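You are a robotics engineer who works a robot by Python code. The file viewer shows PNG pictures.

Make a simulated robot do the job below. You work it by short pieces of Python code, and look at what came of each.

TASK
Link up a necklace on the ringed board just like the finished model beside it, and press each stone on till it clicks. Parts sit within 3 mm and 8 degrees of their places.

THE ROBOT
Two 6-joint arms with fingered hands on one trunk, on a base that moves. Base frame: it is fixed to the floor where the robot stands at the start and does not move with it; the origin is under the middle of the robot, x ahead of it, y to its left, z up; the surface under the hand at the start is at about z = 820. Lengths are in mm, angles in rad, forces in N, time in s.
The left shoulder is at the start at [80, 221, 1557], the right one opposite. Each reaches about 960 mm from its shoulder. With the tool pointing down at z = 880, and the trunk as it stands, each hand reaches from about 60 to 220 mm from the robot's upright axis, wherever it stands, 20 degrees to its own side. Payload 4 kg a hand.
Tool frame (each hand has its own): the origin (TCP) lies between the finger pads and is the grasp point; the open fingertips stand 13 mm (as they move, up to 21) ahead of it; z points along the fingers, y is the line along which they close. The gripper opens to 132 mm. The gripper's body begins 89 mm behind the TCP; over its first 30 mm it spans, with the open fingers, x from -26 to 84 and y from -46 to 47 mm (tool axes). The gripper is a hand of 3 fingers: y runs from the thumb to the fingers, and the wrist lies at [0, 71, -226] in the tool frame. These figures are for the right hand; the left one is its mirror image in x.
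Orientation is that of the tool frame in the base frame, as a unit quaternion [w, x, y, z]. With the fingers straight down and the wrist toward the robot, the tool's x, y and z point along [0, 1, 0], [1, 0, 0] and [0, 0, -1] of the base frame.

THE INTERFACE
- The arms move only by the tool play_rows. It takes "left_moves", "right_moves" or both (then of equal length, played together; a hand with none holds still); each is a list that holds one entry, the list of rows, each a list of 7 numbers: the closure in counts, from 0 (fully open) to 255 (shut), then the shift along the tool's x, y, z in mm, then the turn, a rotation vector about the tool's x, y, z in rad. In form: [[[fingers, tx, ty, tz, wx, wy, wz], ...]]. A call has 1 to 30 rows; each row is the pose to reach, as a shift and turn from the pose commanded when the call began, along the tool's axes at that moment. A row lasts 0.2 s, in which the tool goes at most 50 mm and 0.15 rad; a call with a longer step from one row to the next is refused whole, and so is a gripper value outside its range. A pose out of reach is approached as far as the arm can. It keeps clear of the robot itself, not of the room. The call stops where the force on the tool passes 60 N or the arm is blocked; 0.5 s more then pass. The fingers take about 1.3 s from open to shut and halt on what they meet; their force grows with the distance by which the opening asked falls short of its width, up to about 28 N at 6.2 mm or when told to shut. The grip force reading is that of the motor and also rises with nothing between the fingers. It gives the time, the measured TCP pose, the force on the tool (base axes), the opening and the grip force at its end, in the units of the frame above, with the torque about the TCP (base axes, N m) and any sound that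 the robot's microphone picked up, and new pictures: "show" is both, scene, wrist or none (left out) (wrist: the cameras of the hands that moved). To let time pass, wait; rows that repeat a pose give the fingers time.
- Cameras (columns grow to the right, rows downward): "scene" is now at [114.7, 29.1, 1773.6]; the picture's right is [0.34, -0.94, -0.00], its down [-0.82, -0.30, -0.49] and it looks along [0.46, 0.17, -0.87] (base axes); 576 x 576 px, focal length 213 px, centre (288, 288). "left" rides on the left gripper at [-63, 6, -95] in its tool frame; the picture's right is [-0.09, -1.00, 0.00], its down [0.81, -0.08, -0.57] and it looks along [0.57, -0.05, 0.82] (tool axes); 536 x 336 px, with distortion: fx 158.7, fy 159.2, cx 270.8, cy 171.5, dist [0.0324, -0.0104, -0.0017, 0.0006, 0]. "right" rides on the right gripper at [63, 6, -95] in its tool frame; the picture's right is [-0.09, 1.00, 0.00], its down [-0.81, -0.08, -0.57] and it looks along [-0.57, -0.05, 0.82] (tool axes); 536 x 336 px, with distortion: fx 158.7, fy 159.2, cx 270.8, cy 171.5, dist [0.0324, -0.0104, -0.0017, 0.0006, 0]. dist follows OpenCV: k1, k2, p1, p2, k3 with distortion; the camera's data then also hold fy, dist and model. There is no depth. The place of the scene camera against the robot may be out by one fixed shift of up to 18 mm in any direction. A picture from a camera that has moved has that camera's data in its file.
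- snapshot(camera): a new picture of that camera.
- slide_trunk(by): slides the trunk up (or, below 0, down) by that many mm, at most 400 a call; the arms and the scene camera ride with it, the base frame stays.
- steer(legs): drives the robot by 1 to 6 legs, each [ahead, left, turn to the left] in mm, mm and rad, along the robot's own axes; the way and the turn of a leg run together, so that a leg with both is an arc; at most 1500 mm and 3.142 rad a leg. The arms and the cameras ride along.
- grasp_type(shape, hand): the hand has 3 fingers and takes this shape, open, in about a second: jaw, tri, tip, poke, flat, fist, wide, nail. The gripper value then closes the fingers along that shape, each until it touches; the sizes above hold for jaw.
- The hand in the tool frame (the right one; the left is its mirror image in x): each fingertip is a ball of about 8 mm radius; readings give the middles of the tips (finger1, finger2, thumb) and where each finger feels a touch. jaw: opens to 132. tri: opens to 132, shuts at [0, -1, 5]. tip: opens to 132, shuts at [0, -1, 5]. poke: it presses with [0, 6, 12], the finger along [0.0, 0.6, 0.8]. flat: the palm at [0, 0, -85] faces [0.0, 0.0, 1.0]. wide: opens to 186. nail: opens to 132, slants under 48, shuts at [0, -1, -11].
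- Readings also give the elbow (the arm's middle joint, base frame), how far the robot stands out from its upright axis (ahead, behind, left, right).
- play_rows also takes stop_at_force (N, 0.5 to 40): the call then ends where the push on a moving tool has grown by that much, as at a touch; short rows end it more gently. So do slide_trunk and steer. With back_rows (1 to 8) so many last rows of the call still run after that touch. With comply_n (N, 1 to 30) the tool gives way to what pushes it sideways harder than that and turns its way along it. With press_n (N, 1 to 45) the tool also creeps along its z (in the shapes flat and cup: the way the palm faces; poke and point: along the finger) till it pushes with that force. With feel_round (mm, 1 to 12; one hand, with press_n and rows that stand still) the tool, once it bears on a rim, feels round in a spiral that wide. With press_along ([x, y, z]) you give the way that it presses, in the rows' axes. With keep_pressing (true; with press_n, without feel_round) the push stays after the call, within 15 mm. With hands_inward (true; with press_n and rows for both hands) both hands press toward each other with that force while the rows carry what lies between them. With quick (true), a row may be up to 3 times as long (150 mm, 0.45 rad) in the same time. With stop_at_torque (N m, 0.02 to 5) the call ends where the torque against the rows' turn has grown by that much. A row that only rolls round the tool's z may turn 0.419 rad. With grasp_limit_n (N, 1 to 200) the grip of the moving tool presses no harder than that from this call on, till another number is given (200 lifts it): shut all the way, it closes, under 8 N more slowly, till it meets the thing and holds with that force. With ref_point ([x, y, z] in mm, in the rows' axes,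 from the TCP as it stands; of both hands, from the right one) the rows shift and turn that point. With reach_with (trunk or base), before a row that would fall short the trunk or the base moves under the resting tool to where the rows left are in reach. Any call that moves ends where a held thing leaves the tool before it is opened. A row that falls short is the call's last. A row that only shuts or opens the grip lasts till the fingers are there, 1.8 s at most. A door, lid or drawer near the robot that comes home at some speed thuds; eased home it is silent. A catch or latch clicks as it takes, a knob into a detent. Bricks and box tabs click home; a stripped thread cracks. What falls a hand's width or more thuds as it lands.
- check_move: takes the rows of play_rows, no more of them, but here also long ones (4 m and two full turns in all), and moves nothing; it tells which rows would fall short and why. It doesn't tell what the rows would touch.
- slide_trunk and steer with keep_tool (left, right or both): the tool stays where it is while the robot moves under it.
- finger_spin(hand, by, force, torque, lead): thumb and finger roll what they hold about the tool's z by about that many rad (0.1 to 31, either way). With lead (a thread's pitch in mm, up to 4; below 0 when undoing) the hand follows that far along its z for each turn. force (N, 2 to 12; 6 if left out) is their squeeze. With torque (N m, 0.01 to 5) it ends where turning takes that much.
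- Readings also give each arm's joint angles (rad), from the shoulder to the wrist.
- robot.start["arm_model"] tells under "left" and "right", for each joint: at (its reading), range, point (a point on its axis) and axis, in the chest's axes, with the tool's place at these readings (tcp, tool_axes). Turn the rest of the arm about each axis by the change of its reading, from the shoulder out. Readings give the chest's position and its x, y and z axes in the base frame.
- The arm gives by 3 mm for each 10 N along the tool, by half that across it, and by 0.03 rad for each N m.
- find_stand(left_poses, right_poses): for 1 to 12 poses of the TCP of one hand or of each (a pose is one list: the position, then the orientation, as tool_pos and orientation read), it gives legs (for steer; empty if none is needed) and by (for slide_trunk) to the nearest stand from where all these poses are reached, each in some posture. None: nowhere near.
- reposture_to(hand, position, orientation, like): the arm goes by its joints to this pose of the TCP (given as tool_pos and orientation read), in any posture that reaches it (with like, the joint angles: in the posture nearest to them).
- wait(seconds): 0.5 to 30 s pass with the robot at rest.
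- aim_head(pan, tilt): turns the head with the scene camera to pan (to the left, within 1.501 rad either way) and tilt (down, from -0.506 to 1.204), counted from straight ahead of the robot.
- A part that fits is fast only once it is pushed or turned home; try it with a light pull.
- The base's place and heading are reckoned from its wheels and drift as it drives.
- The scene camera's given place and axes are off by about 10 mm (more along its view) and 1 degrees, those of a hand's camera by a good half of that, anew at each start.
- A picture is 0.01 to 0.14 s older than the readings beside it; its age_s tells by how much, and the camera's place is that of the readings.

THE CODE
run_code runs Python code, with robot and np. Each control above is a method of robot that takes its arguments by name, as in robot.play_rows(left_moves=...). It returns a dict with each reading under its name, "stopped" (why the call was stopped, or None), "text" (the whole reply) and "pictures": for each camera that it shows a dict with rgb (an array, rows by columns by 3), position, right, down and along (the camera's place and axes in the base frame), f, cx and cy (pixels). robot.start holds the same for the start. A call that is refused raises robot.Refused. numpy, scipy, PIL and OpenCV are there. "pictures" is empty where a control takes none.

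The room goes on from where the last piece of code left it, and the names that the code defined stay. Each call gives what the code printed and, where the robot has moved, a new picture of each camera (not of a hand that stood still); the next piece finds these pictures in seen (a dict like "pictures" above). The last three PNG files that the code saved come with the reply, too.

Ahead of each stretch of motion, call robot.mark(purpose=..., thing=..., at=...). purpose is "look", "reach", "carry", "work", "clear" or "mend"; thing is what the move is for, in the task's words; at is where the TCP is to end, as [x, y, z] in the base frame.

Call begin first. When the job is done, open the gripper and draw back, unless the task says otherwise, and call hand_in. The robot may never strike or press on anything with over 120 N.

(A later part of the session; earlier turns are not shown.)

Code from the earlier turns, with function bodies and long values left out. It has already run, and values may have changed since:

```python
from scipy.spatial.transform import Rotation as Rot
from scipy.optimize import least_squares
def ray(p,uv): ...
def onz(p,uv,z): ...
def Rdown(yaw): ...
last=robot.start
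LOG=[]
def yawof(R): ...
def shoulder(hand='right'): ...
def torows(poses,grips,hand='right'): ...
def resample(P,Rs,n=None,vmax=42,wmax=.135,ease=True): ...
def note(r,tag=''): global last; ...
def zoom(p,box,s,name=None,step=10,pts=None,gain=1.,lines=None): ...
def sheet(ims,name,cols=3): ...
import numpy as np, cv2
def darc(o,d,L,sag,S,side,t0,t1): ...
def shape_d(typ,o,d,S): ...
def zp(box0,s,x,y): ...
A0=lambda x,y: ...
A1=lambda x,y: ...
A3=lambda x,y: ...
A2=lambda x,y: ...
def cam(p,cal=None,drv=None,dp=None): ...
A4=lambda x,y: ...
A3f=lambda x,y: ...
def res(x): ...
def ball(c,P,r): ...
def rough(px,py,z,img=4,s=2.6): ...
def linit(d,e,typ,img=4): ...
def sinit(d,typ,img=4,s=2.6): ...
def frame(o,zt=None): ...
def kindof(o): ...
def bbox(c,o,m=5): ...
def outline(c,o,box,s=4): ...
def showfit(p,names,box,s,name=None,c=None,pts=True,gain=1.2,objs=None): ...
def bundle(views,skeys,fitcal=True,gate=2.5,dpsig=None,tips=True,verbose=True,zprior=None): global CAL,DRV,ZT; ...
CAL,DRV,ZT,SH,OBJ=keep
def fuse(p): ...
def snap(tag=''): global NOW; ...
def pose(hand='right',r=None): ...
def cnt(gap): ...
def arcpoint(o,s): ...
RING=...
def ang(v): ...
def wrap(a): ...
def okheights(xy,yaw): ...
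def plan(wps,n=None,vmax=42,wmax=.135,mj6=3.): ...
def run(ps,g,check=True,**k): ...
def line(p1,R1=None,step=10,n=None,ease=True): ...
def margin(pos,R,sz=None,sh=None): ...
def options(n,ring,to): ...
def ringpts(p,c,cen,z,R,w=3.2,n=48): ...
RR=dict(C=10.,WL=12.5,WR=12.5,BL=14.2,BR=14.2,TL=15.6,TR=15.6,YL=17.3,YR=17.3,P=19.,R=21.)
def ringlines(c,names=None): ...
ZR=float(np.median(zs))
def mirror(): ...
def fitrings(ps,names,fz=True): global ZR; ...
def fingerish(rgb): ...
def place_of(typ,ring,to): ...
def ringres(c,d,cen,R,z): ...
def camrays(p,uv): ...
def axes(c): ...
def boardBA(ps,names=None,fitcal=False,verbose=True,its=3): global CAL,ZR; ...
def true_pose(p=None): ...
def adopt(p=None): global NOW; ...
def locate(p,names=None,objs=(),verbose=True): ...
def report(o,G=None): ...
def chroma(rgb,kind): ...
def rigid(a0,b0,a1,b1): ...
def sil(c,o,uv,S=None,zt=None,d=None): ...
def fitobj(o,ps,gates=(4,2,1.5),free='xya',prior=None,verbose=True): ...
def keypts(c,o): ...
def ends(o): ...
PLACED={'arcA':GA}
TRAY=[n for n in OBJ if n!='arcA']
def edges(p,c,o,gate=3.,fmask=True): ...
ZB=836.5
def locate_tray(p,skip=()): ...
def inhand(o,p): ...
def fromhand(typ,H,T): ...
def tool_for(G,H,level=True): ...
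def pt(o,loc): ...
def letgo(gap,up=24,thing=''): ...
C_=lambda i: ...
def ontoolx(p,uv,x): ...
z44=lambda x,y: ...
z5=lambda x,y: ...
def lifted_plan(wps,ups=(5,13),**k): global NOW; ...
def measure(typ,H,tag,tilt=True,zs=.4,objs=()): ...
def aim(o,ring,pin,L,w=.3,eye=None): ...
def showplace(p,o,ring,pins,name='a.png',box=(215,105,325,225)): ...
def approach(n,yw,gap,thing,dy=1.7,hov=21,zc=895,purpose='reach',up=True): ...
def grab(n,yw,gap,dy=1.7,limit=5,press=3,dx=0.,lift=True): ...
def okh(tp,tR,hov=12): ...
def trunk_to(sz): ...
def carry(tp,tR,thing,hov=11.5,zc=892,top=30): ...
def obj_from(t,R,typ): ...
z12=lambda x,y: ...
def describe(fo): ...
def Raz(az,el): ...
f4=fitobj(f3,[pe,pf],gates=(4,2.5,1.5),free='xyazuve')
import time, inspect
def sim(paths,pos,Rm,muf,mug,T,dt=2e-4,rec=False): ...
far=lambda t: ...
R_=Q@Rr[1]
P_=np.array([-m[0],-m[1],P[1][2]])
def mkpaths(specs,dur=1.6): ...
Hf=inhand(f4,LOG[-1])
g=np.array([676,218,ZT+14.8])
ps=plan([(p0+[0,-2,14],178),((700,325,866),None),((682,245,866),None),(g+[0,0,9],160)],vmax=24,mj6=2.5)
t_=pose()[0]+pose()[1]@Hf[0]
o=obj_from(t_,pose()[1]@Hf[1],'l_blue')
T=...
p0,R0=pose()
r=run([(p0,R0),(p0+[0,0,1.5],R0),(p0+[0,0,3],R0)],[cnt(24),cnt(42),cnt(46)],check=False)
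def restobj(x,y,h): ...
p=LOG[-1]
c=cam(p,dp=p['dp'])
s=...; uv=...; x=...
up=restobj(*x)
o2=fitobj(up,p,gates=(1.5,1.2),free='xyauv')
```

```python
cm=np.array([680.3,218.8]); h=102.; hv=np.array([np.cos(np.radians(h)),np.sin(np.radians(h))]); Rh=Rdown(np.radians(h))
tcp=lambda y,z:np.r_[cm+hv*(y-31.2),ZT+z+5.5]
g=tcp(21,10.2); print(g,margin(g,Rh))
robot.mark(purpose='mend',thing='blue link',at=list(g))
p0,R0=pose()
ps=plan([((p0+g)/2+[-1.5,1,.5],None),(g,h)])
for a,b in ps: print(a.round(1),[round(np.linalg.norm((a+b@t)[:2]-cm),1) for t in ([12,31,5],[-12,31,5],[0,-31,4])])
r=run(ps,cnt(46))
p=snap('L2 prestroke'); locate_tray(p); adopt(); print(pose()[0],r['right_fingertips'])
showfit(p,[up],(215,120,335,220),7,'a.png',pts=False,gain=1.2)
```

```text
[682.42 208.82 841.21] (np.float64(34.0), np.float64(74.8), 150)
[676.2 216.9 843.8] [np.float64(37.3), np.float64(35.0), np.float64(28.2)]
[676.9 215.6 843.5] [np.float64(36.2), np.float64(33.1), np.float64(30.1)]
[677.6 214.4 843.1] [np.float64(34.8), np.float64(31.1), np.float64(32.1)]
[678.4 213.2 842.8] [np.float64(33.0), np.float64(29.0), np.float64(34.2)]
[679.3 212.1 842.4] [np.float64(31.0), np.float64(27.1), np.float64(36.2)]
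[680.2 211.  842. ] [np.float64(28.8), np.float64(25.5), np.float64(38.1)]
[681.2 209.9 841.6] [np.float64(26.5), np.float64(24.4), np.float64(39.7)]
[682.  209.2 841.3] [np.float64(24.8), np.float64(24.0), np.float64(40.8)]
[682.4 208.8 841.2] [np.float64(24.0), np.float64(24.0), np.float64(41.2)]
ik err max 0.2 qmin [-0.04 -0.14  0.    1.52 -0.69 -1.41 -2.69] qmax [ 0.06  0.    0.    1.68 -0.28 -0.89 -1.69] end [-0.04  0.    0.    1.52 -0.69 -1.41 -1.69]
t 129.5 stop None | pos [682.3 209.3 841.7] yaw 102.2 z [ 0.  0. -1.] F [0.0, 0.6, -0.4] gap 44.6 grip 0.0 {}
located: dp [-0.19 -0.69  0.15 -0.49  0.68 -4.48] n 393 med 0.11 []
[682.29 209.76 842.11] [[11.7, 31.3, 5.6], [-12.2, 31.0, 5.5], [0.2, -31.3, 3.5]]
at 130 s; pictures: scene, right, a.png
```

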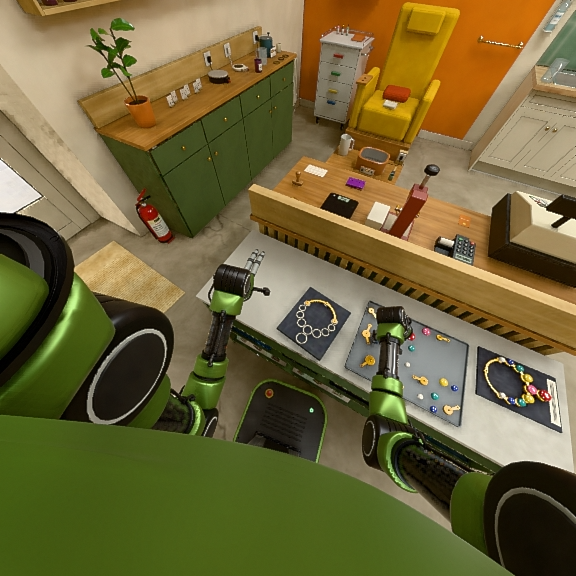

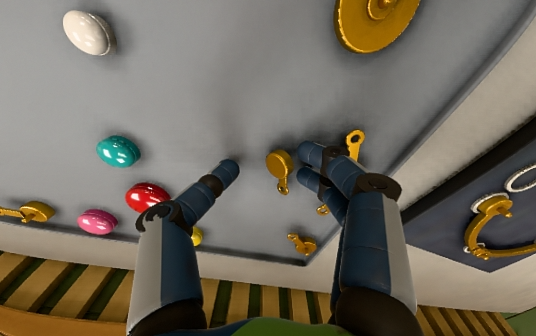

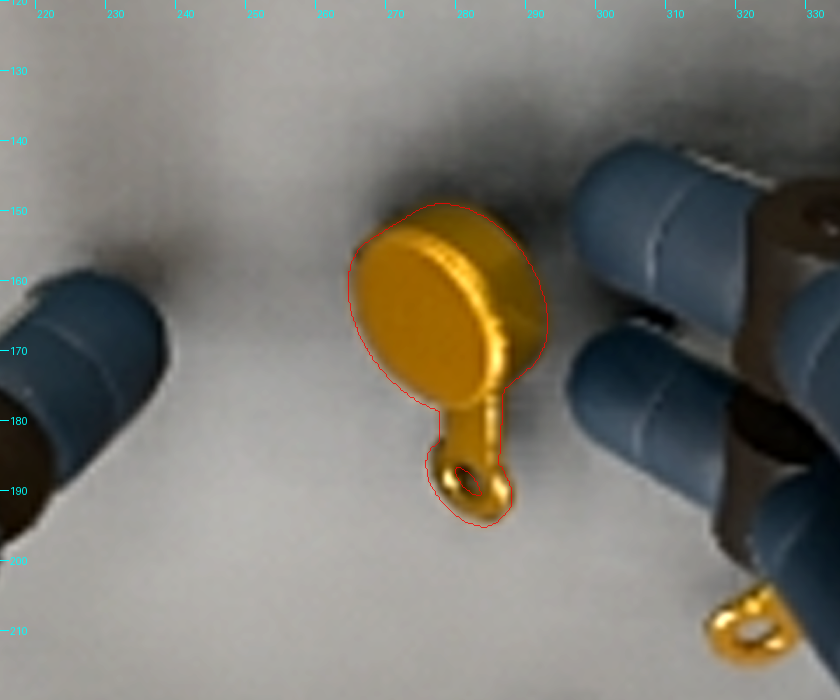

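```python
wp=np.array([(21.9,11.1),(13,10.8),(1,23.2),(-8,25.3),(-19,25.3),(-23,32)]); s_=np.r_[0,np.cumsum(np.linalg.norm(np.diff(wp,axis=0),axis=1))]
u=np.linspace(0,s_[-1],13)[1:]
ps=[(tcp(np.interp(a,s_,wp[:,0]),np.interp(a,s_,wp[:,1])),Rh) for a in u]+[(tcp(-17,36),Rh),(tcp(-6,35),Rh),(tcp(0,33),Rh)]
robot.mark(purpose='mend',thing='blue link',at=list(ps[-1][0]))
r=run(ps,cnt(46))
p=snap('L2 stroked'); locate_tray(p); adopt(); print(pose()[0],r['right_fingertips'])
zoom(p,(200,90,340,220),6,'a.png',gain=1.2)
```

```text
ik err max 0.2 qmin [-0.02  0.    0.    1.52 -0.69 -1.43 -1.82] qmax [ 0.08  0.02  0.    1.58 -0.67 -1.38 -1.7 ] end [ 0.02  0.01  0.    1.58 -0.68 -1.43 -1.78]
t 132.9 stop None | pos [686.9 188.  863.3] yaw 102.1 z [-0.01  0.   -1.  ] F [0.0, -0.9, -0.3] gap 44.5 grip 0.1 {}
located: dp [ 0.29 -0.97  0.05  0.07  0.9   0.02] n 375 med 0.10 []
[686.29 187.71 863.28] [[11.7, 31.3, 5.6], [-12.2, 31.0, 5.5], [0.2, -31.3, 3.5]]
at 133 s; pictures: scene, right, a.png
```

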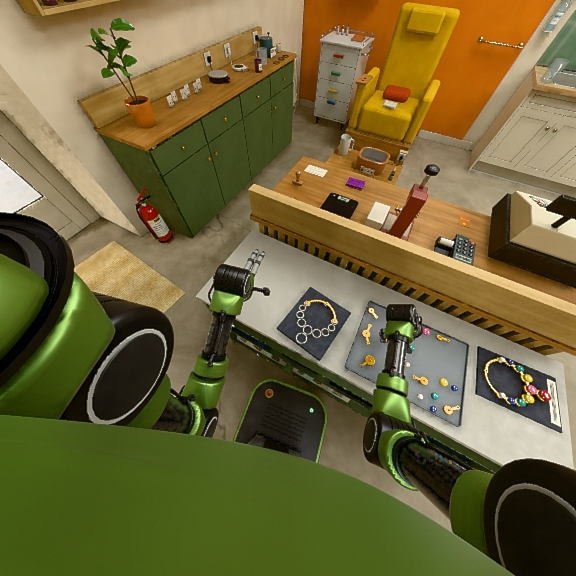

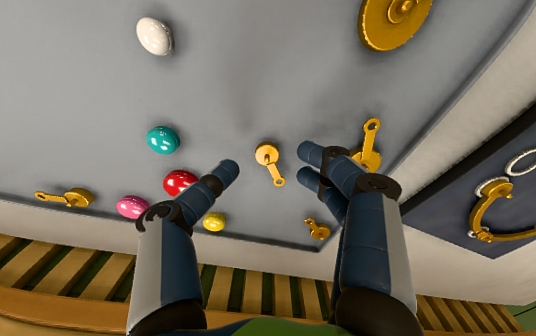

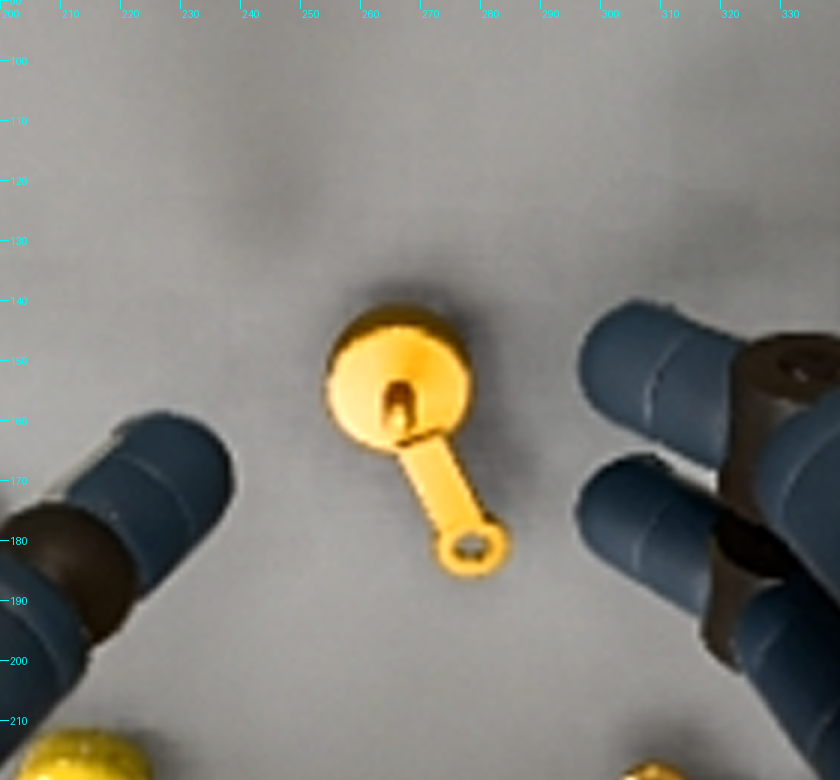

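```python
p=LOG[-1]; c=cam(p,dp=p['dp'])
q=onz(c,np.array([[266.5,155.]]),ZT+8.3)[0]; e=onz(c,np.array([[278.3,181.]]),ZT+10)[0]
OBJ['L2']=fitobj(dict(typ='l_blue',x=q[0],y=q[1],z=ZT,a=np.radians(ang((e-q)[:2]))),p)
if 'L2' not in TRAY: TRAY.append('L2')
print(SH); print(PLACED); print(RR); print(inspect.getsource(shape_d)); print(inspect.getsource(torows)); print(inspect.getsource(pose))
showfit(p,['L2'],(225,120,315,200),9,'a.png')
```

```text
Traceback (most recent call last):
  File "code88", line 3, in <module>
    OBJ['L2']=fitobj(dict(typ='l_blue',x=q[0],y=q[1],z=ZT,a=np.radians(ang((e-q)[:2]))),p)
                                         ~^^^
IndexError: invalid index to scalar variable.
at 133 s; pictures: none, as the robot has not moved
```

```python
q=np.ravel(onz(c,np.array([[266.5,155.]]),ZT+8.3)); e=np.ravel(onz(c,np.array([[278.3,181.]]),ZT+10)); print(q,e)
OBJ['L2']=fitobj(dict(typ='l_blue',x=q[0],y=q[1],z=ZT,a=np.radians(ang((e-q)[:2]))),p)
if 'L2' not in TRAY: TRAY.append('L2')
print(SH); print(PLACED); print(RR); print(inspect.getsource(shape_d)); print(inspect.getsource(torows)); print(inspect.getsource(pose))
showfit(p,['L2'],(225,120,315,200),9,'a.png')
```

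```text
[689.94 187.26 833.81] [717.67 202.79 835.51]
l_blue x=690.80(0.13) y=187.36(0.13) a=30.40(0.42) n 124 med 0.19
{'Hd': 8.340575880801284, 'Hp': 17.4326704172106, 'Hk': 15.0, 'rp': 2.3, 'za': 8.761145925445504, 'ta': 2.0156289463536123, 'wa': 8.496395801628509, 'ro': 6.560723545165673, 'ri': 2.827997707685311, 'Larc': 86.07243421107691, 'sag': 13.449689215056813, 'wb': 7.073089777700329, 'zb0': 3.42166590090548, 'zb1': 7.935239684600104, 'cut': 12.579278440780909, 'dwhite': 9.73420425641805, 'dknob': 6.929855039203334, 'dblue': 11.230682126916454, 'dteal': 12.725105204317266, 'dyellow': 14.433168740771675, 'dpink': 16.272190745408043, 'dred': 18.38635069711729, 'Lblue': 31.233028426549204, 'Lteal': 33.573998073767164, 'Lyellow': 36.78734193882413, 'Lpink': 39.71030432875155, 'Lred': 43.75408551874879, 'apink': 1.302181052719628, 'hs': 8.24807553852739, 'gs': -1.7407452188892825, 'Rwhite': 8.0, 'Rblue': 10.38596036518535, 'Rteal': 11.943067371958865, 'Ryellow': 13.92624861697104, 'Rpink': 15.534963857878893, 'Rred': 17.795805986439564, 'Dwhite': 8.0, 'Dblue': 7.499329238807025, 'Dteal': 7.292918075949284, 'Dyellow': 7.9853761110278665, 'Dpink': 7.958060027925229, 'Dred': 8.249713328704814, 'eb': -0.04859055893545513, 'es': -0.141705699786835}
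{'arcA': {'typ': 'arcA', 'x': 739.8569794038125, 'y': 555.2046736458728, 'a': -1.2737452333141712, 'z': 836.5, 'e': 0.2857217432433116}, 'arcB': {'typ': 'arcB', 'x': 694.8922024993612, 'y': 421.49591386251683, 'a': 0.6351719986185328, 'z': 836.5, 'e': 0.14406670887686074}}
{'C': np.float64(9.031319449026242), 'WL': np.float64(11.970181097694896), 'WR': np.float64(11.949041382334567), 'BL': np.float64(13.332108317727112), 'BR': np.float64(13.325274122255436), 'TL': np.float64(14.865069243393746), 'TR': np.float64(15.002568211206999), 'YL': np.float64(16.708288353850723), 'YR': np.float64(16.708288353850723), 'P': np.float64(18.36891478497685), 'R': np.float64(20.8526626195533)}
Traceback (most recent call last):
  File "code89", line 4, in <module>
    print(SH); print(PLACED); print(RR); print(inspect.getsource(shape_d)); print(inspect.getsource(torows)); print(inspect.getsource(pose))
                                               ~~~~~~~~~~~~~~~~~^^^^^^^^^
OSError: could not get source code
at 133 s; pictures: none, as the robot has not moved
```

```python
def cylsd(q,cx,cy,r,z0,z1):
    a=np.hypot(q[...,0]-cx,q[...,1]-cy)-r; b=np.maximum(z0-q[...,2],q[...,2]-z1)
    return np.hypot(np.maximum(a,0),np.maximum(b,0))+np.minimum(np.maximum(a,b),0)
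def boxsd(q,lo,hi):
    d=np.maximum(np.array(lo)-q,q-np.array(hi)); return np.linalg.norm(np.maximum(d,0),axis=-1)+np.minimum(d.max(-1),0)
def arms_of(typ): return [SH['apink'],-SH['apink']] if typ=='l_pink' else [0.]
def osd(o,P):
    t,R=frame(o); q=(P-t)@R; k=o['typ']
    if k[0]=='s':
        r=SH['R'+k[2:]]+(.8 if k=='s_white' else 0); return np.minimum(cylsd(q,0,0,r,0,8.5),np.maximum(cylsd(q,0,0,r,0,15.5),np.linalg.norm(q-[0,0,15.5-(r*r+49)/14],axis=-1)-(r*r+49)/14))
    if k[0]=='a':
        L=SH['Larc']; D=[cylsd(q,0,0,9.7,0,8.3),cylsd(q,0,0,2.3,0,17.4),cylsd(q,L,0,7,0,11),cylsd(q,L,0,2.3,0,17.4)]; sg=1 if k=='arcA' else -1
        for u in np.linspace(.1,.9,14): D.append(cylsd(q,u*L,sg*4*13.4*u*(1-u),3.8,3,8.3))
        return np.min(D,0)
    c_=k[2:]; L=SH['L'+c_]; D=[cylsd(q,0,0,SH['d'+c_],0,8.3),cylsd(q,0,0,2.3,0,17.4)]
    for a in arms_of(k):
        u=q@Rot.from_rotvec([0,0,a]).as_matrix(); D+=[boxsd(u,[4,-4.25,8.3],[L-5,4.25,10.8]),cylsd(u,L,0,6.5,8.7,10.8)]
    return np.min(D,0)
def handballs(gap):
    y=gap/2+8.7; L=np.array([0,7,14,21,30.]); rr=np.array([8,8,8.3,8.6,10.5])
    C=[[x,s*(y+.5*l),z-.866*l] for x,s,z in((12,1,5.3),(-12,1,5.3),(0,-1,4)) for l in L]
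    return np.array(C),np.tile(rr,3)
def surf(typ):
    th=np.linspace(0,2*np.pi,24,endpoint=False); c=lambda cx,cy,r,z:np.stack([cx+r*np.cos(th),cy+r*np.sin(th),0*th+z],1)
    if typ[0]=='s': return np.vstack([c(0,0,SH['R'+typ[2:]],z) for z in (0,8)]+[c(0,0,5,0)])
    L=SH['L'+typ[2:]]; r=SH['d'+typ[2:]]; P=[c(0,0,r,0),c(0,0,r,8),c(0,0,r*.6,0),c(0,0,2,0)]
    for a in arms_of(typ): P.append(np.vstack([c(L,0,6.5,8.7),c(L,0,3,8.7)]+[[[x,y,8.7] for y in(-4,0,4)] for x in np.arange(r,L-5,3)])@Rot.from_rotvec([0,0,a]).as_matrix().T)
    return np.vstack(P)
WALLS=[((799,-15),(845,270)),((800,294),(690,312.5)),((479,0),(500,130)),((520,-84),(470,-76))]
def trayloc(P):
    out=[]
    for a,b in WALLS:
        a,b=np.array(a,float),np.array(b,float); n=np.array([(b-a)[1],-(b-a)[0]]); n/=np.linalg.norm(n); n*=np.sign(n@(a-[650,110])); out.append((P[...,:2]-a)@n)
    return np.max(out,0)
def fixedsd(P):
    d=trayloc(P); rim=np.hypot(np.maximum(np.abs(d-1.5)-1.5,0),np.maximum(P[...,2]-ZT-8,0))
    nb=np.array([.2912,.9567]); e=-((P[...,:2]-[668,387])@nb)
    brd=np.hypot(np.maximum(e,0),np.maximum(P[...,2]-ZB,0))
    rg=np.min([np.hypot(np.maximum(np.abs(np.hypot(P[...,0]-v[0],P[...,1]-v[1])-RR[k])-1.3,0),np.maximum(P[...,2]-ZR,0)) for k,v in RING.items()],0)
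    return dict(rim=rim,board=brd,rings=rg)
def clear(ps,gap,held=None,skip=(),sub=4,start=True,lim=6,verbose=True):
    ps=([pose()] if start else [])+list(ps); C,rr=handballs(gap); out={}
    Q=[(a[0]*(1-u)+b[0]*u,a[1]*(1-u)+b[1]*u) for a,b in zip(ps[:-1],ps[1:]) for u in np.arange(sub)/sub]+[ps[-1]]
    sets={'hand':(C,rr)}
    if held: sets['held']=(held[1][0]+surf(held[0])@held[1][1].T,0.)
    for nm,(L,r_) in sets.items():
        P=np.array([a+L@R.T for a,R in Q]); D=fixedsd(P)
        D.update({n:osd(OBJ[n],P) for n in TRAY if n not in skip}); D.update({n:osd(o,P) for n,o in PLACED.items() if n not in skip})
        for k,d in D.items():
            d=(d-r_).min(1); i=d.argmin()
            if d[i]<lim: out[nm+'-'+k]=(round(float(d[i]),1),round(i/sub,1))
    if verbose: print('  clearances',out,'of',len(ps)-1,'rows')
    return out
def Hnom(n,yw,dy=1.7):
    o=OBJ[n]; Rg=Rdown(np.radians(yw)); t,R=frame(o); g=np.array([o['x'],o['y'],ZT+13.7])-Rg@[0,dy,0]; return (Rg.T@(t-g),Rg.T@R),(g,Rg)
G=place_of('l_blue','BR','WR')
for phi in (-5,5,15,25):
    yw=30.4+90+phi; H,T=Hnom('L2',yw); tp,tR=tool_for(G,H)
    print(phi,yw,margin(*T),'place yaw %.0f'%yawof(tR),margin(tp,tR),margin(tp+[0,0,15],tR)); clear([(tp,tR)],24,start=False); print('   arm',(osd(OBJ['L2'],T[0]+handballs(30)[0]@T[1].T)-8).round(1)[::5])
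print(shoulder())
```

```text
-5 115.4 (np.float64(45.2), np.float64(60.6), 152) place yaw 74 (np.float64(1.0), np.float64(121.3), 105) (np.float64(-1.3), np.float64(119.8), 115)
  clearances {'hand-board': (0.4, np.float64(0.0)), 'hand-rings': (-0.6, np.float64(0.0))} of 0 rows
   arm [5.8 5.8 6.2]
5 125.4 (np.float64(51.5), np.float64(50.7), 159) place yaw 84 (np.float64(5.3), np.float64(112.8), 111) (np.float64(3.1), np.float64(111.2), 122)
  clearances {'hand-board': (0.4, np.float64(0.0)), 'hand-rings': (-2.3, np.float64(0.0))} of 0 rows
   arm [5.8 5.8 6.2]
15 135.4 (np.float64(57.3), np.float64(39.4), 164) place yaw 94 (np.float64(10.2), np.float64(104.6), 119) (np.float64(8.1), np.float64(103.0), 129)
  clearances {'hand-board': (0.4, np.float64(0.0)), 'hand-rings': (-2.4, np.float64(0.0))} of 0 rows
   arm [5.8 5.8 6.2]
25 145.4 (np.float64(62.1), np.float64(26.5), 168) place yaw 104 (np.float64(15.5), np.float64(96.7), 127) (np.float64(13.5), np.float64(95.1), 137)
  clearances {'hand-board': (0.4, np.float64(0.0)), 'hand-rings': (-2.1, np.float64(0.0))} of 0 rows
   arm [5.8 5.8 6.2]
[ 285.01  273.39 1496.31]
at 133 s; pictures: none, as the robot has not moved
```

```python
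robot.mark(purpose='mend',thing='blue link',at=[691,186,839])
p,o,H=grab('L2',116.5,30,limit=6)
print(last['right_touch'])
```

```text
t 134.1 stop None | pos [691.9 186.6 840.3] yaw 116.1 z [ 0. -0. -1.] F [0.2, -0.6, 0.8] gap 31.4 grip 0.0 {'right_touch': [[11.8, 21.9, 14.1], None, None]}
t 136.1 stop None | pos [691.8 186.9 840.1] yaw 116.0 z [ 0. -0. -1.] F [0.5, -0.5, 2.2] gap 15.9 grip 6.4 {'right_touch': [[8.3, 11.3, 7.2], [-7.1, 9.4, 5.5], [-0.3, -9.9, 5.7]]}
[[12.3, 15.2, 4.5], [-12.4, 14.0, 5.0], [-0.4, -15.3, 4.0]]
located: dp [-0.02 -0.65 -0.81  0.3   0.61  0.22] n 445 med 0.10 []
[691.42 186.6  838.72]
l_blue x=690.44(0.13) y=188.38(0.15) a=31.86(0.45) n 94 med 0.20
in hand [ 0.13  2.06 13.21] arm 174.2
t 137.5 stop stopped in row 2 (right hand): the held thing left the tool; the commanded pose is now the measured one | pos [691.9 185.8 850.2] yaw 116.0 z [ 0. -0. -1.] F [-0.7, -0.5, 1.0] gap 0.2 grip 0.3 {}
  >> ['stopped in row 2 (right hand): the held thing left the tool; the commanded pose is now the measured one']
[[12.5, 8.7, 4.4], [-12.1, 6.6, 5.1], [-0.7, -8.3, 4.5]]
located: dp [ 0.44 -0.06 -0.11  0.03  1.04  0.88] n 461 med 0.11 []
Traceback (most recent call last):
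  File "code91", line 3, in <module>
    print(last['right_touch'])
          ~~~~^^^^^^^^^^^^^^^
KeyError: 'right_touch'
at 137 s; pictures: scene, right, a.png
```

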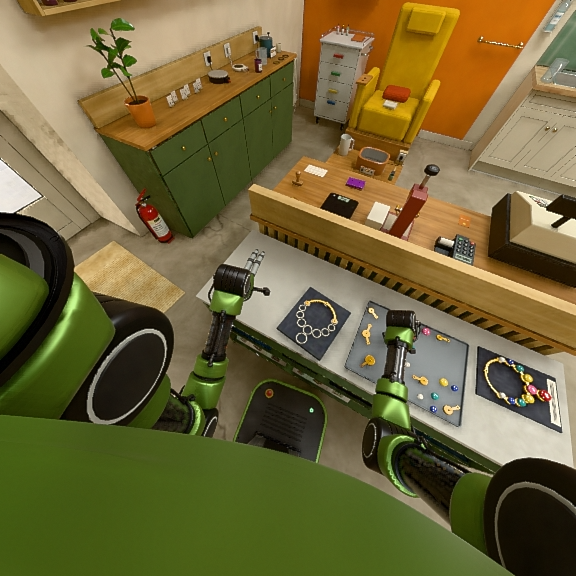

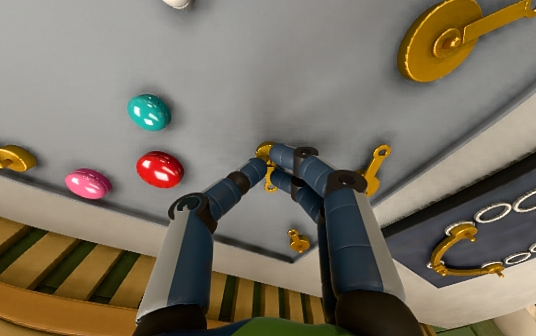

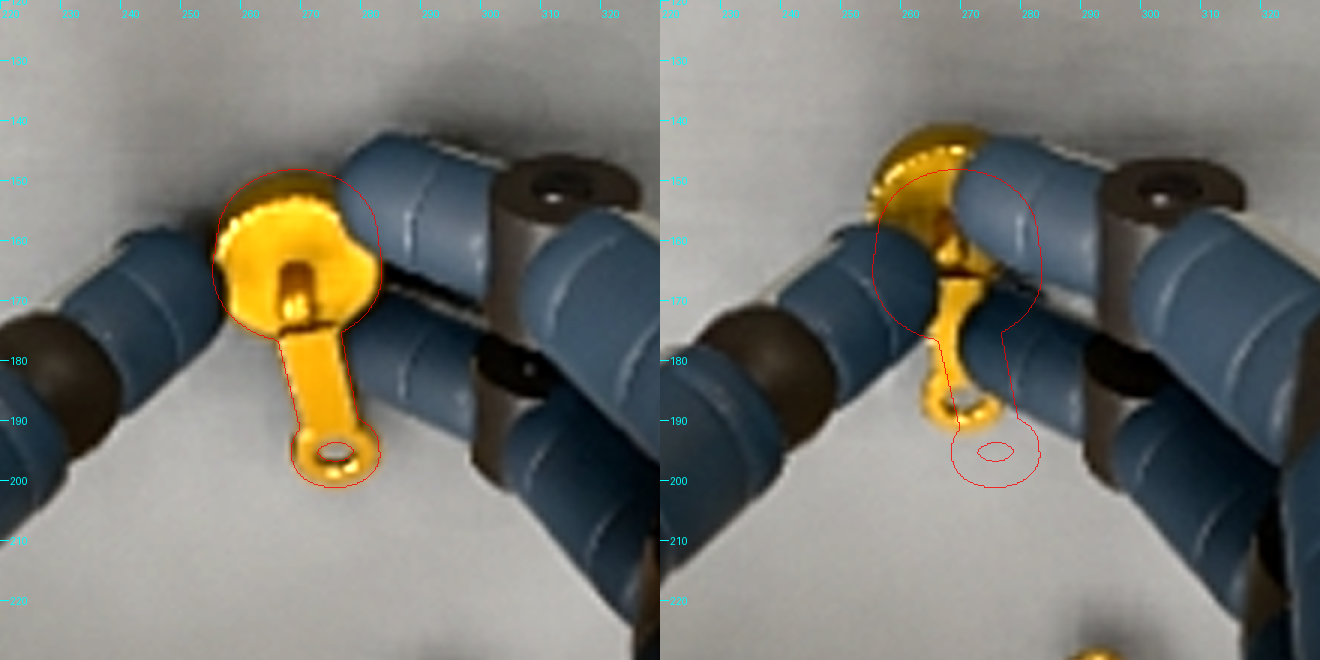

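```python
for i,q in enumerate(LOG): print(i,q.get('tag'),np.round(q['T'][0],1) if 'T' in q else None,q['tips'].tolist() if 'tips' in q else None)
```

```text
0 start [ 682.4  -51.8 1129.5] None
1 model high [ 661.2 -265.3 1047.1] [[12.5, 73.9, 5.2], [-12.5, 74.2, 4.9], [0.1, -74.9, 4.6]]
2 model [ 660.6 -266.1  908. ] [[12.5, 73.9, 5.2], [-12.5, 74.2, 4.9], [0.1, -74.9, 4.6]]
3 arcA pre-drive [696.8 -21.  916.6] [[12.0, 30.2, -9.8], [-11.6, 30.0, -9.4], [-0.3, -30.9, -11.7]]
4 arcA post-drive [687.2 -35.3 916.3] [[12.0, 30.2, -9.8], [-11.6, 30.0, -9.4], [-0.3, -30.9, -11.7]]
5 arcA hover [699.2   1.8 854.4] [[12.0, 19.4, -11.0], [-11.8, 18.4, -11.4], [-0.3, -18.5, -11.7]]
6 arcA hover2 [662.1  72.8 850.1] [[12.0, 19.4, -11.0], [-12.1, 18.1, -10.7], [-0.3, -18.5, -11.7]]
7 arcA down [662.2  73.2 822.7] [[12.0, 19.4, -11.0], [-12.1, 18.1, -10.7], [-0.3, -18.5, -11.7]]
8 arcA shut [662.2  72.1 823. ] [[12.6, 9.2, -11.0], [-12.1, 10.1, -10.8], [-0.3, -10.3, -11.8]]
9 arcA lifted [663.2  71.7 843.8] [[12.6, 9.2, -11.0], [-12.1, 10.1, -10.8], [-0.3, -10.3, -11.8]]
10 arcA up [662.6  72.7 889.4] [[12.6, 9.2, -11.0], [-12.1, 10.1, -10.8], [-0.3, -10.3, -11.8]]
11 arcA over board [770.9 524.3 866.3] [[12.7, 5.6, -11.1], [-11.4, 6.4, -11.0], [0.4, -7.0, -11.9]]
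12 arcA regrip hover [773.7 519.9 857.3] [[11.7, 18.8, -10.8], [-12.1, 19.2, -10.8], [-0.4, -20.3, -12.4]]
13 arcA astride [763.8 520.  835.6] [[11.7, 26.4, -11.6], [-12.0, 26.0, -11.3], [0.1, -27.5, -11.8]]
14 arcA pushed [763.9 520.8 833.3] [[10.7, 10.7, -11.7], [-11.3, 11.5, -12.0], [-0.9, -11.7, -13.3]]
15 arcA relift [763.1 519.2 838.9] [[12.5, 8.3, -12.1], [-12.2, 7.1, -11.4], [0.7, -8.6, -14.5]]
16 arcA set [763.1 522.  834.4] [[12.5, 8.3, -12.1], [-11.8, 7.7, -11.5], [-0.2, -7.6, -12.9]]
17 arcA released [763.1 522.5 852.8] [[11.3, 20.9, -11.5], [-12.6, 20.0, -11.0], [0.5, -21.6, -12.4]]
18 arcA pinch2 [764.4 520.3 835.4] [[12.0, 8.3, -10.9], [-12.2, 8.8, -10.7], [0.1, -8.4, -12.2]]
19 arcA set2 [765.6 521.4 835.2] [[12.0, 7.5, -10.3], [-12.2, 8.8, -10.7], [0.1, -8.4, -12.2]]
20 arcA set3 [765.2 521.1 835.1] [[12.0, 7.5, -10.3], [-12.2, 8.8, -10.7], [0.1, -8.4, -12.2]]
21 arcA released2 [765.5 520.1 835.5] [[11.2, 18.2, -10.4], [-11.8, 18.0, -10.6], [0.5, -19.1, -11.4]]
22 board after arcA [766.5 520.5 890.2] [[11.2, 18.2, -10.4], [-11.8, 18.0, -10.6], [0.5, -19.1, -11.4]]
23 arcB hover [673.4 188.3 847. ] [[11.2, 18.2, -10.4], [-11.8, 18.0, -10.6], [0.5, -19.1, -11.4]]
24 shut [674.2 186.9 824.1] [[11.6, 8.4, -11.2], [-12.0, 8.7, -11.5], [0.1, -10.3, -12.1]]
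25 arcB over board [728.8 431.5 853.3] [[11.6, 8.4, -11.2], [-12.0, 8.7, -11.5], [0.1, -10.3, -12.1]]
26 arcB low [728.5 429.6 844.1] [[11.6, 8.4, -11.2], [-12.0, 8.7, -11.5], [0.1, -10.3, -12.1]]
27 arcB down [728.3 429.1 834.3] [[11.6, 8.4, -11.2], [-12.0, 8.7, -11.5], [0.1, -10.3, -12.1]]
28 arcB released [726.9 430.1 856.5] [[11.7, 20.7, -10.5], [-12.2, 19.9, -10.0], [-0.3, -21.7, -13.0]]
29 L2 hover [780.8 187.3 860.5] [[11.7, 28.0, 5.3], [-12.4, 29.1, 5.1], [0.5, -27.0, 2.9]]
30 L2 shut [783.3 190.4 838.9] [[11.9, 16.6, 5.3], [-11.9, 14.8, 4.5], [-0.2, -17.3, 4.7]]
31 L2 over [665.1 427.5 861.7] [[12.1, 3.8, 4.6], [-12.1, 3.2, 4.8], [0.7, -5.0, 3.6]]
32 L2 hover [784.9 187.3 859.5] [[12.1, 24.1, 4.9], [-11.9, 23.6, 5.1], [0.8, -25.2, 4.0]]
33 L2 shut [781.7 186.9 839. ] [[12.0, 14.9, 4.7], [-11.6, 15.3, 5.1], [0.5, -15.2, 3.9]]
34 L2 lifted [780.9 186.1 849. ] [[12.0, 14.9, 4.7], [-11.6, 15.3, 5.1], [0.5, -15.2, 3.9]]
35 L2 dropped [697.9 358.4 889.1] [[11.7, 8.7, 5.3], [-12.1, 7.9, 4.8], [0.4, -8.0, 4.1]]
36 L2 look [706.1 361.  873.4] [[11.7, 38.4, 4.8], [-11.8, 39.3, 5.6], [-0.1, -39.9, 3.9]]
37 L2 eye pre [726.1 389.7 876.5] [[12.5, 14.0, 5.1], [-11.5, 15.1, 4.8], [-0.5, -13.9, 4.4]]
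38 L2 eye in [729.3 381.6 854.6] [[12.5, 14.0, 5.1], [-12.6, 15.7, 4.8], [-0.1, -14.9, 4.8]]
39 L2 eye shut [725.9 382.7 854.7] [[11.7, 3.2, 3.9], [-11.1, 4.3, 4.2], [-0.8, -2.1, 2.2]]
40 L2 eye lifted [722.8 376.8 874.7] [[12.0, 1.8, 3.5], [-11.1, 4.3, 4.2], [0.0, -1.9, 3.6]]
41 L2 look2 [722.7 376.9 874.9] [[12.2, 28.5, 4.9], [-11.6, 27.6, 5.7], [0.4, -29.3, 4.3]]
42 L2 rim hover [706.7 350.6 868.5] [[12.2, 25.1, 5.6], [-11.2, 24.8, 6.1], [0.3, -25.1, 3.9]]
43 ctx [706.7 350.6 868.5] [[12.2, 25.1, 5.6], [-11.2, 24.8, 6.1], [0.3, -25.1, 3.9]]
44 L2 down [706.2 350.7 836.6] [[11.9, 24.1, 6.5], [-12.6, 24.3, 6.1], [0.3, -25.1, 3.9]]
45 L2 shut [706.2 350.7 836.6] [[11.2, 15.1, 4.7], [-12.4, 13.7, 5.5], [0.0, -15.9, 3.9]]
46 L2 over spot [675.5 218.7 849.4] [[11.2, 15.1, 4.7], [-12.4, 13.7, 5.5], [0.0, -15.9, 3.9]]
47 L2 set [675.8 218.3 843.7] [[11.7, 31.3, 5.6], [-12.2, 31.0, 5.5], [0.2, -31.3, 3.5]]
48 L2 prestroke [682.4 210.1 841.9] [[11.7, 31.3, 5.6], [-12.2, 31.0, 5.5], [0.2, -31.3, 3.5]]
49 L2 stroked [685.9 188.7 863.2] [[11.7, 31.3, 5.6], [-12.2, 31.0, 5.5], [0.2, -31.3, 3.5]]
50 L2 shut [691.4 187.3 839.5] [[12.3, 15.2, 4.5], [-12.4, 14.0, 5.0], [-0.4, -15.3, 4.0]]
51 L2 lifted [691.5 186.4 849.4] [[12.5, 8.7, 4.4], [-12.1, 6.6, 5.1], [-0.7, -8.3, 4.5]]
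at 137 s; pictures: none, as the robot has not moved
```

```python
sheet([zoom(LOG[i],(170,120,370,290),3.6,gain=1.3) for i in (4,7,24,50)],'a.png',cols=2)
sheet([zoom(LOG[i],(215,145,335,235),6,gain=1.8) for i in (22,24)]+[zoom(LOG[i],(215,125,335,215),6,gain=1.8) for i in (33,34)],'b.png',cols=2)
print(robot.start['text'][:3000])
```

```text
clock: 0.0
left_tool_pos: [728.6, 221.3, 1040.4]
left_orientation: [0.175, 0.685, 0.685, 0.175]
left_force: [0.7, 0.4, -0.2]
left_moment: [-0.02, -0.01, 0.01]
left_finger_gap: 131.7
left_grasp_force: 0.0
left_shape: jaw
left_fingertips: [[-12.1, 73.7, 5.3], [11.5, 74.1, 4.9], [-0.4, -74.2, 3.9]]
left_joint angles: [0.0, 0.637, 0.0, 1.037, 0.0, -1.868, 0.0]
left_elbow: [334.2, 220.9, 1278.2]
right_tool_pos: [682.9, -51.5, 1129.0]
right_orientation: [-0.001, 0.707, 0.707, -0.002]
right_force: [0.4, 0.3, -0.3]
right_moment: [0.02, 0.03, -0.01]
right_finger_gap: 131.9
right_grasp_force: 0.0
right_shape: jaw
right_fingertips: [[12.5, 73.9, 5.2], [-12.5, 74.2, 4.9], [0.1, -74.9, 4.6]]
right_joint angles: [-0.248, 1.285, 0.0, 0.01, 0.171, -1.974, 0.258]
right_elbow: [437.4, -127.9, 1486.2]
trunk travel left (down, up): [-809.0, 31.0]
robot x, y, heading: [1.6, -0.4, -0.001]
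stands out: [815.0, 290.0, 293.0, 307.0]
chest position: [6.4, 0.6, 1556.5]
chest axes: [[1.0, 0.0, -0.004], [0.0, 1.0, -0.0005], [0.004, 0.0005, 1.0]]
head pan, tilt: [0.349, 1.054]
at 137 s; pictures: a.png, b.png
```

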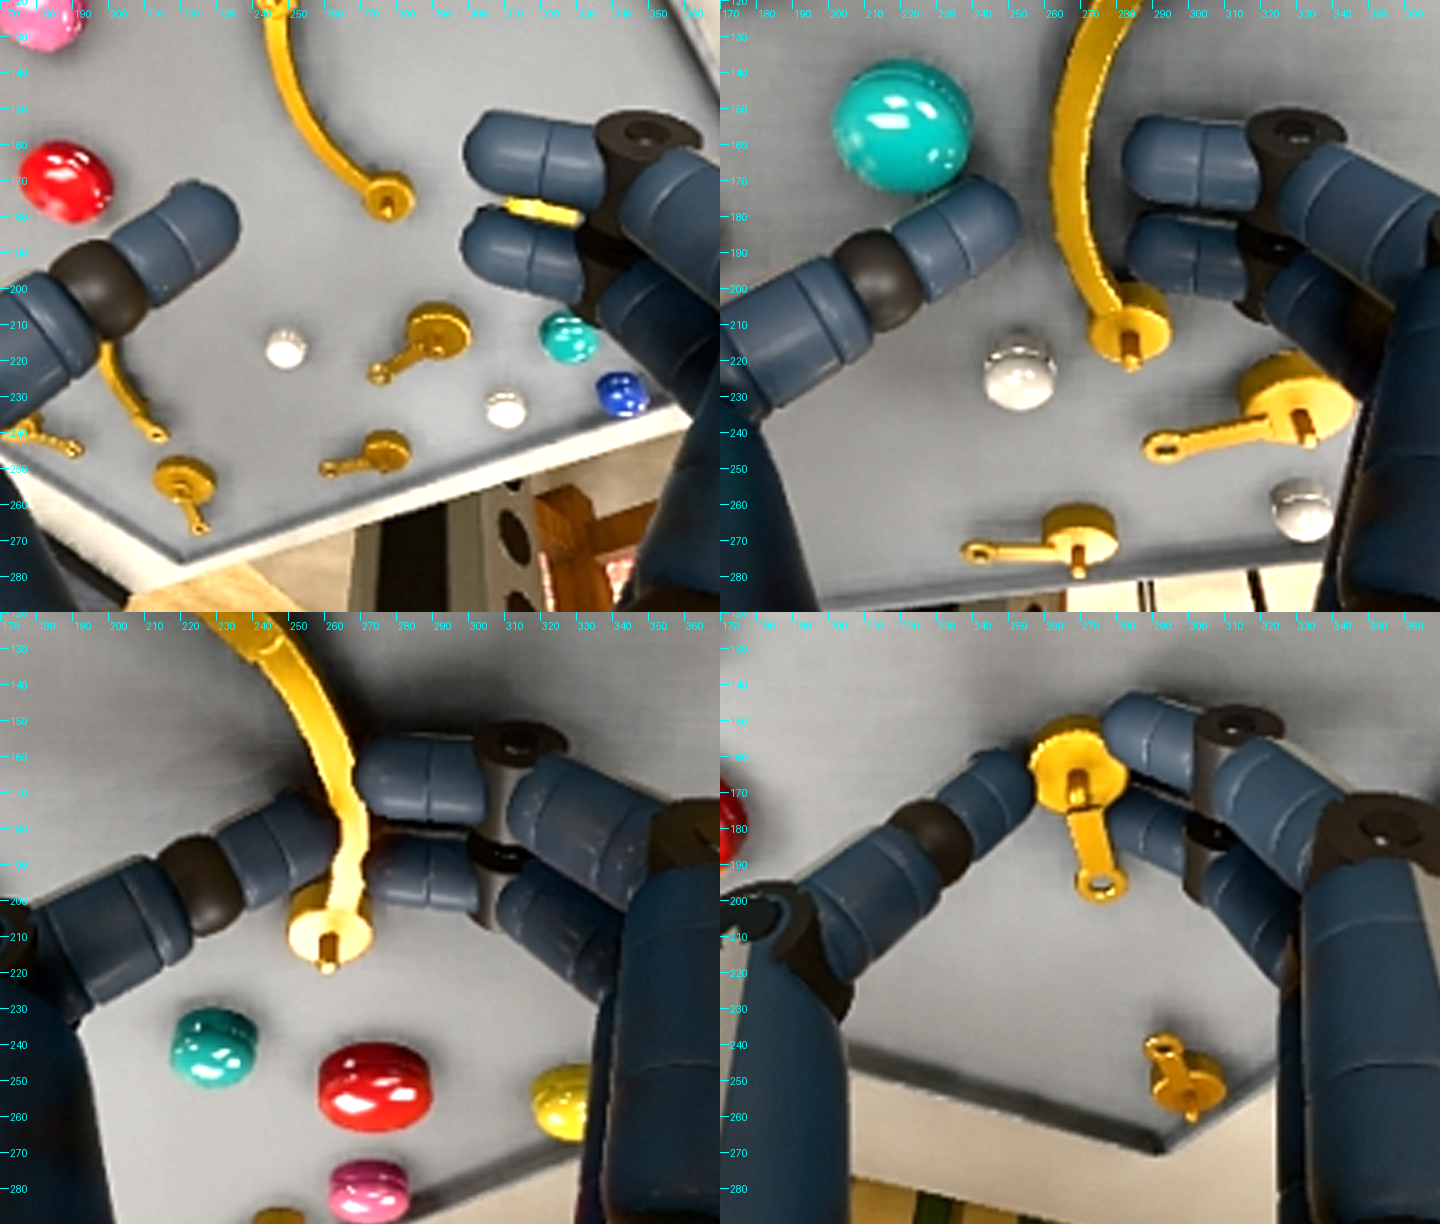

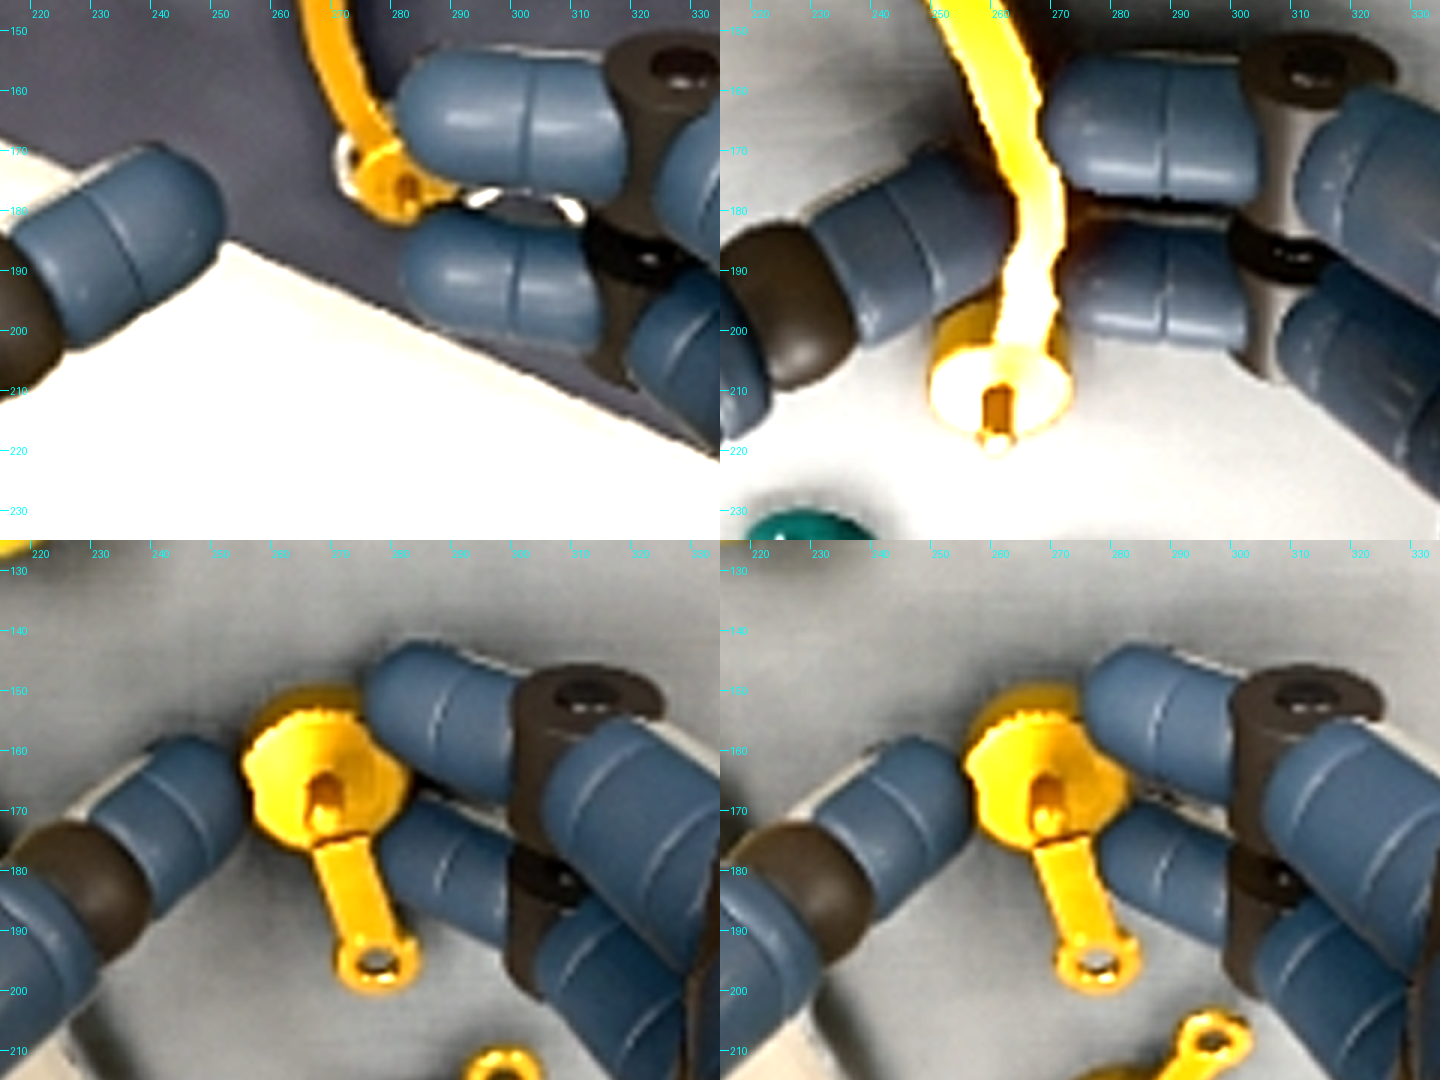

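```python
TILT=-2.5
def Rt(yw,th=None): return Rdown(np.radians(yw))@Rot.from_rotvec([np.radians(TILT if th is None else th),0,0]).as_matrix()
p0,R0=pose()
robot.mark(purpose='mend',thing='blue link',at=[691,186,842])
r=run([(p0,R0),(p0+[0,0,5],R0),(p0+[0,0,11],R0)],cnt(40),check=False)
r=note(robot.grasp_type(shape='nail',hand='right')); print(r['right_fingertips'])
p0,R0=pose(); Rg=Rt(121); g=np.array([691.5,186.5,843.5])
ps=resample([p0,g],[R0,Rg],n=7); 
ps=[(p0+(g-p0)*u,R) for u,(a,R) in zip([0,.03,.1,.3,.6,.87,1],ps)]
r=run(ps,cnt(33),check=False); print(r['right_fingertips'])
p=snap('L2 nail hover'); locate_tray(p,['L2']); adopt(); print(pose()[0])
OBJ['L2']=fitobj(OBJ['L2'],p)
showfit(p,['L2'],(205,115,345,225),6,'a.png',pts=False)
```

```text
t 139.2 stop None | pos [691.6 185.8 860.5] yaw 116.1 z [ 0. -0. -1.] F [0.0, 0.6, 1.4] gap 39.0 grip 0.0 {}
t 140.1 stop None | pos [691.7 185.8 860.5] yaw 116.0 z [ 0. -0. -1.] F [0.0, 0.2, -1.2] gap 130.9 grip 0.0 {}
[[12.1, 71.8, 5.6], [-12.2, 73.2, 5.7], [0.3, -74.9, 4.6]]
t 142.0 stop None | pos [691.5 187.5 844. ] yaw 120.7 z [-0.02  0.04 -1.  ] F [0.3, 0.4, 0.1] gap 36.1 grip 3.7 {}
[[12.3, 25.5, -12.0], [-11.5, 24.8, -12.3], [-0.4, -25.3, -12.9]]
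located: dp [-0.24 -0.89 -0.61 -0.15  0.92  1.28] n 454 med 0.12 []
[690.81 186.62 843.33]
l_blue x=688.94(0.10) y=187.90(0.10) a=23.68(0.63) n 85 med 0.15
at 142 s; pictures: scene, right, a.png
```

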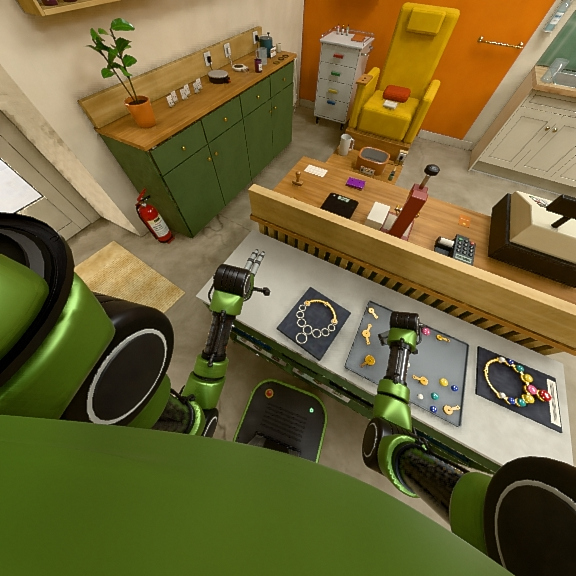

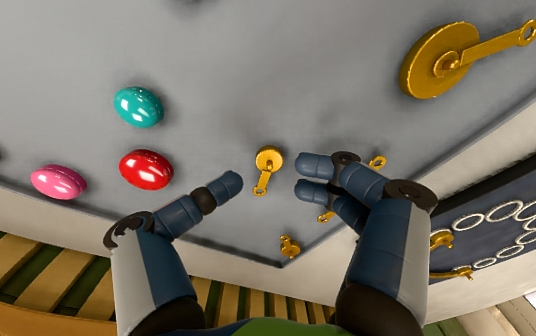

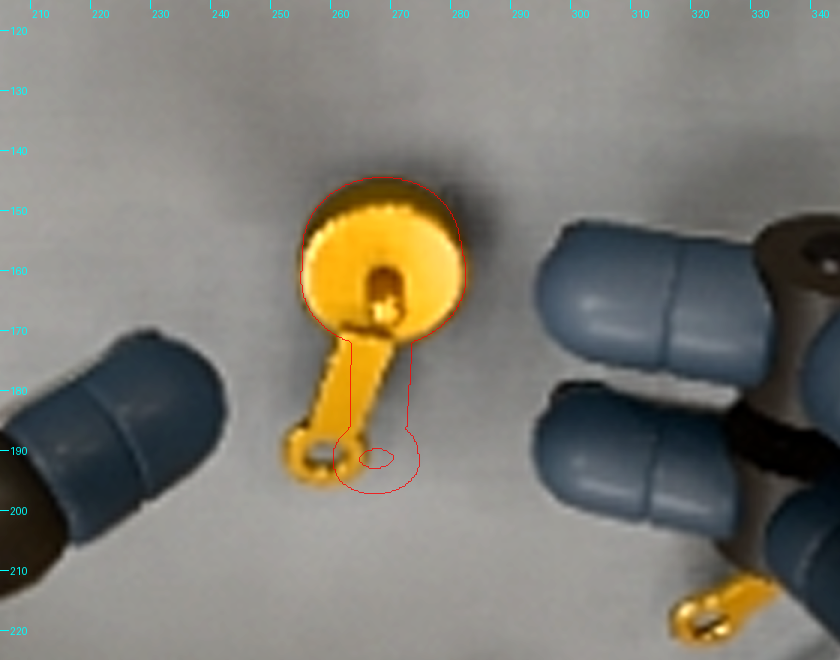

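```python
o=dict(OBJ['L2']); o['a']=np.radians(5); OBJ['L2']=o=fitobj(o,p)
d=np.degrees(o['a']); yw=d+90; Rg=Rt(yw); ZN=-2.7
def gpose(o,Rg,dy=1.7,dx=0.,z=ZT): return np.array([o['x'],o['y'],z])-Rg@[dx,dy,ZN]
g=gpose(o,Rg); print(g,margin(g,Rg))
t,R=frame(o); H=(Rg.T@(t-g),Rg.T@R)
def tool_exact(G,H):
    t,R=frame(G); Rt_=R@H[1].T; return t-Rt_@H[0],Rt_
tp,tR=tool_exact(place_of('l_blue','BR','WR'),H); print(tp,yawof(tR),margin(tp,tR),margin(tp+[0,0,15],tR))
r=run(line(g+[0,0,1.2],Rg,step=8),cnt(31),check=False)
r=run([pose()]*2,cnt(31),check=False,press_n=4); print(r['right_fingertips'])
p=snap('L2 nail down'); locate_tray(p,['L2']); adopt(); print(pose()[0])
showfit(p,['L2'],(205,125,345,235),6,'a.png',pts=False)
```

```text
l_blue x=688.87(0.09) y=187.88(0.09) a=9.21(0.36) n 143 med 0.22
[689.13 186.32 822.73] (np.float64(37.2), np.float64(74.8), 130)
[665.18 425.4  833.73] 79.08886012046128 (np.float64(6.8), np.float64(118.0), 103) (np.float64(4.5), np.float64(116.6), 113)
t 143.5 stop None | pos [690.1 187.5 824.9] yaw 99.8 z [-0.01  0.04 -1.  ] F [-0.2, 0.4, 1.3] gap 31.3 grip 0.1 {'right_touch': [None, None, [-0.6, -23.5, -1.6]]}
t 144.0 stop None | pos [690.  187.6 824.7] yaw 99.8 z [-0.01  0.04 -1.  ] F [-0.3, 0.5, 3.6] gap 31.6 grip 0.0 {'right_touch': [None, None, [-1.0, -22.8, -1.3]]}
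[[13.2, 23.9, -10.8], [-11.9, 24.0, -11.0], [0.0, -24.0, -12.7]]
located: dp [-0.33 -0.88 -0.26 -0.39  0.17 -0.32] n 392 med 0.12 []
[689.85 186.59 824.19]
at 144 s; pictures: scene, right, a.png
```

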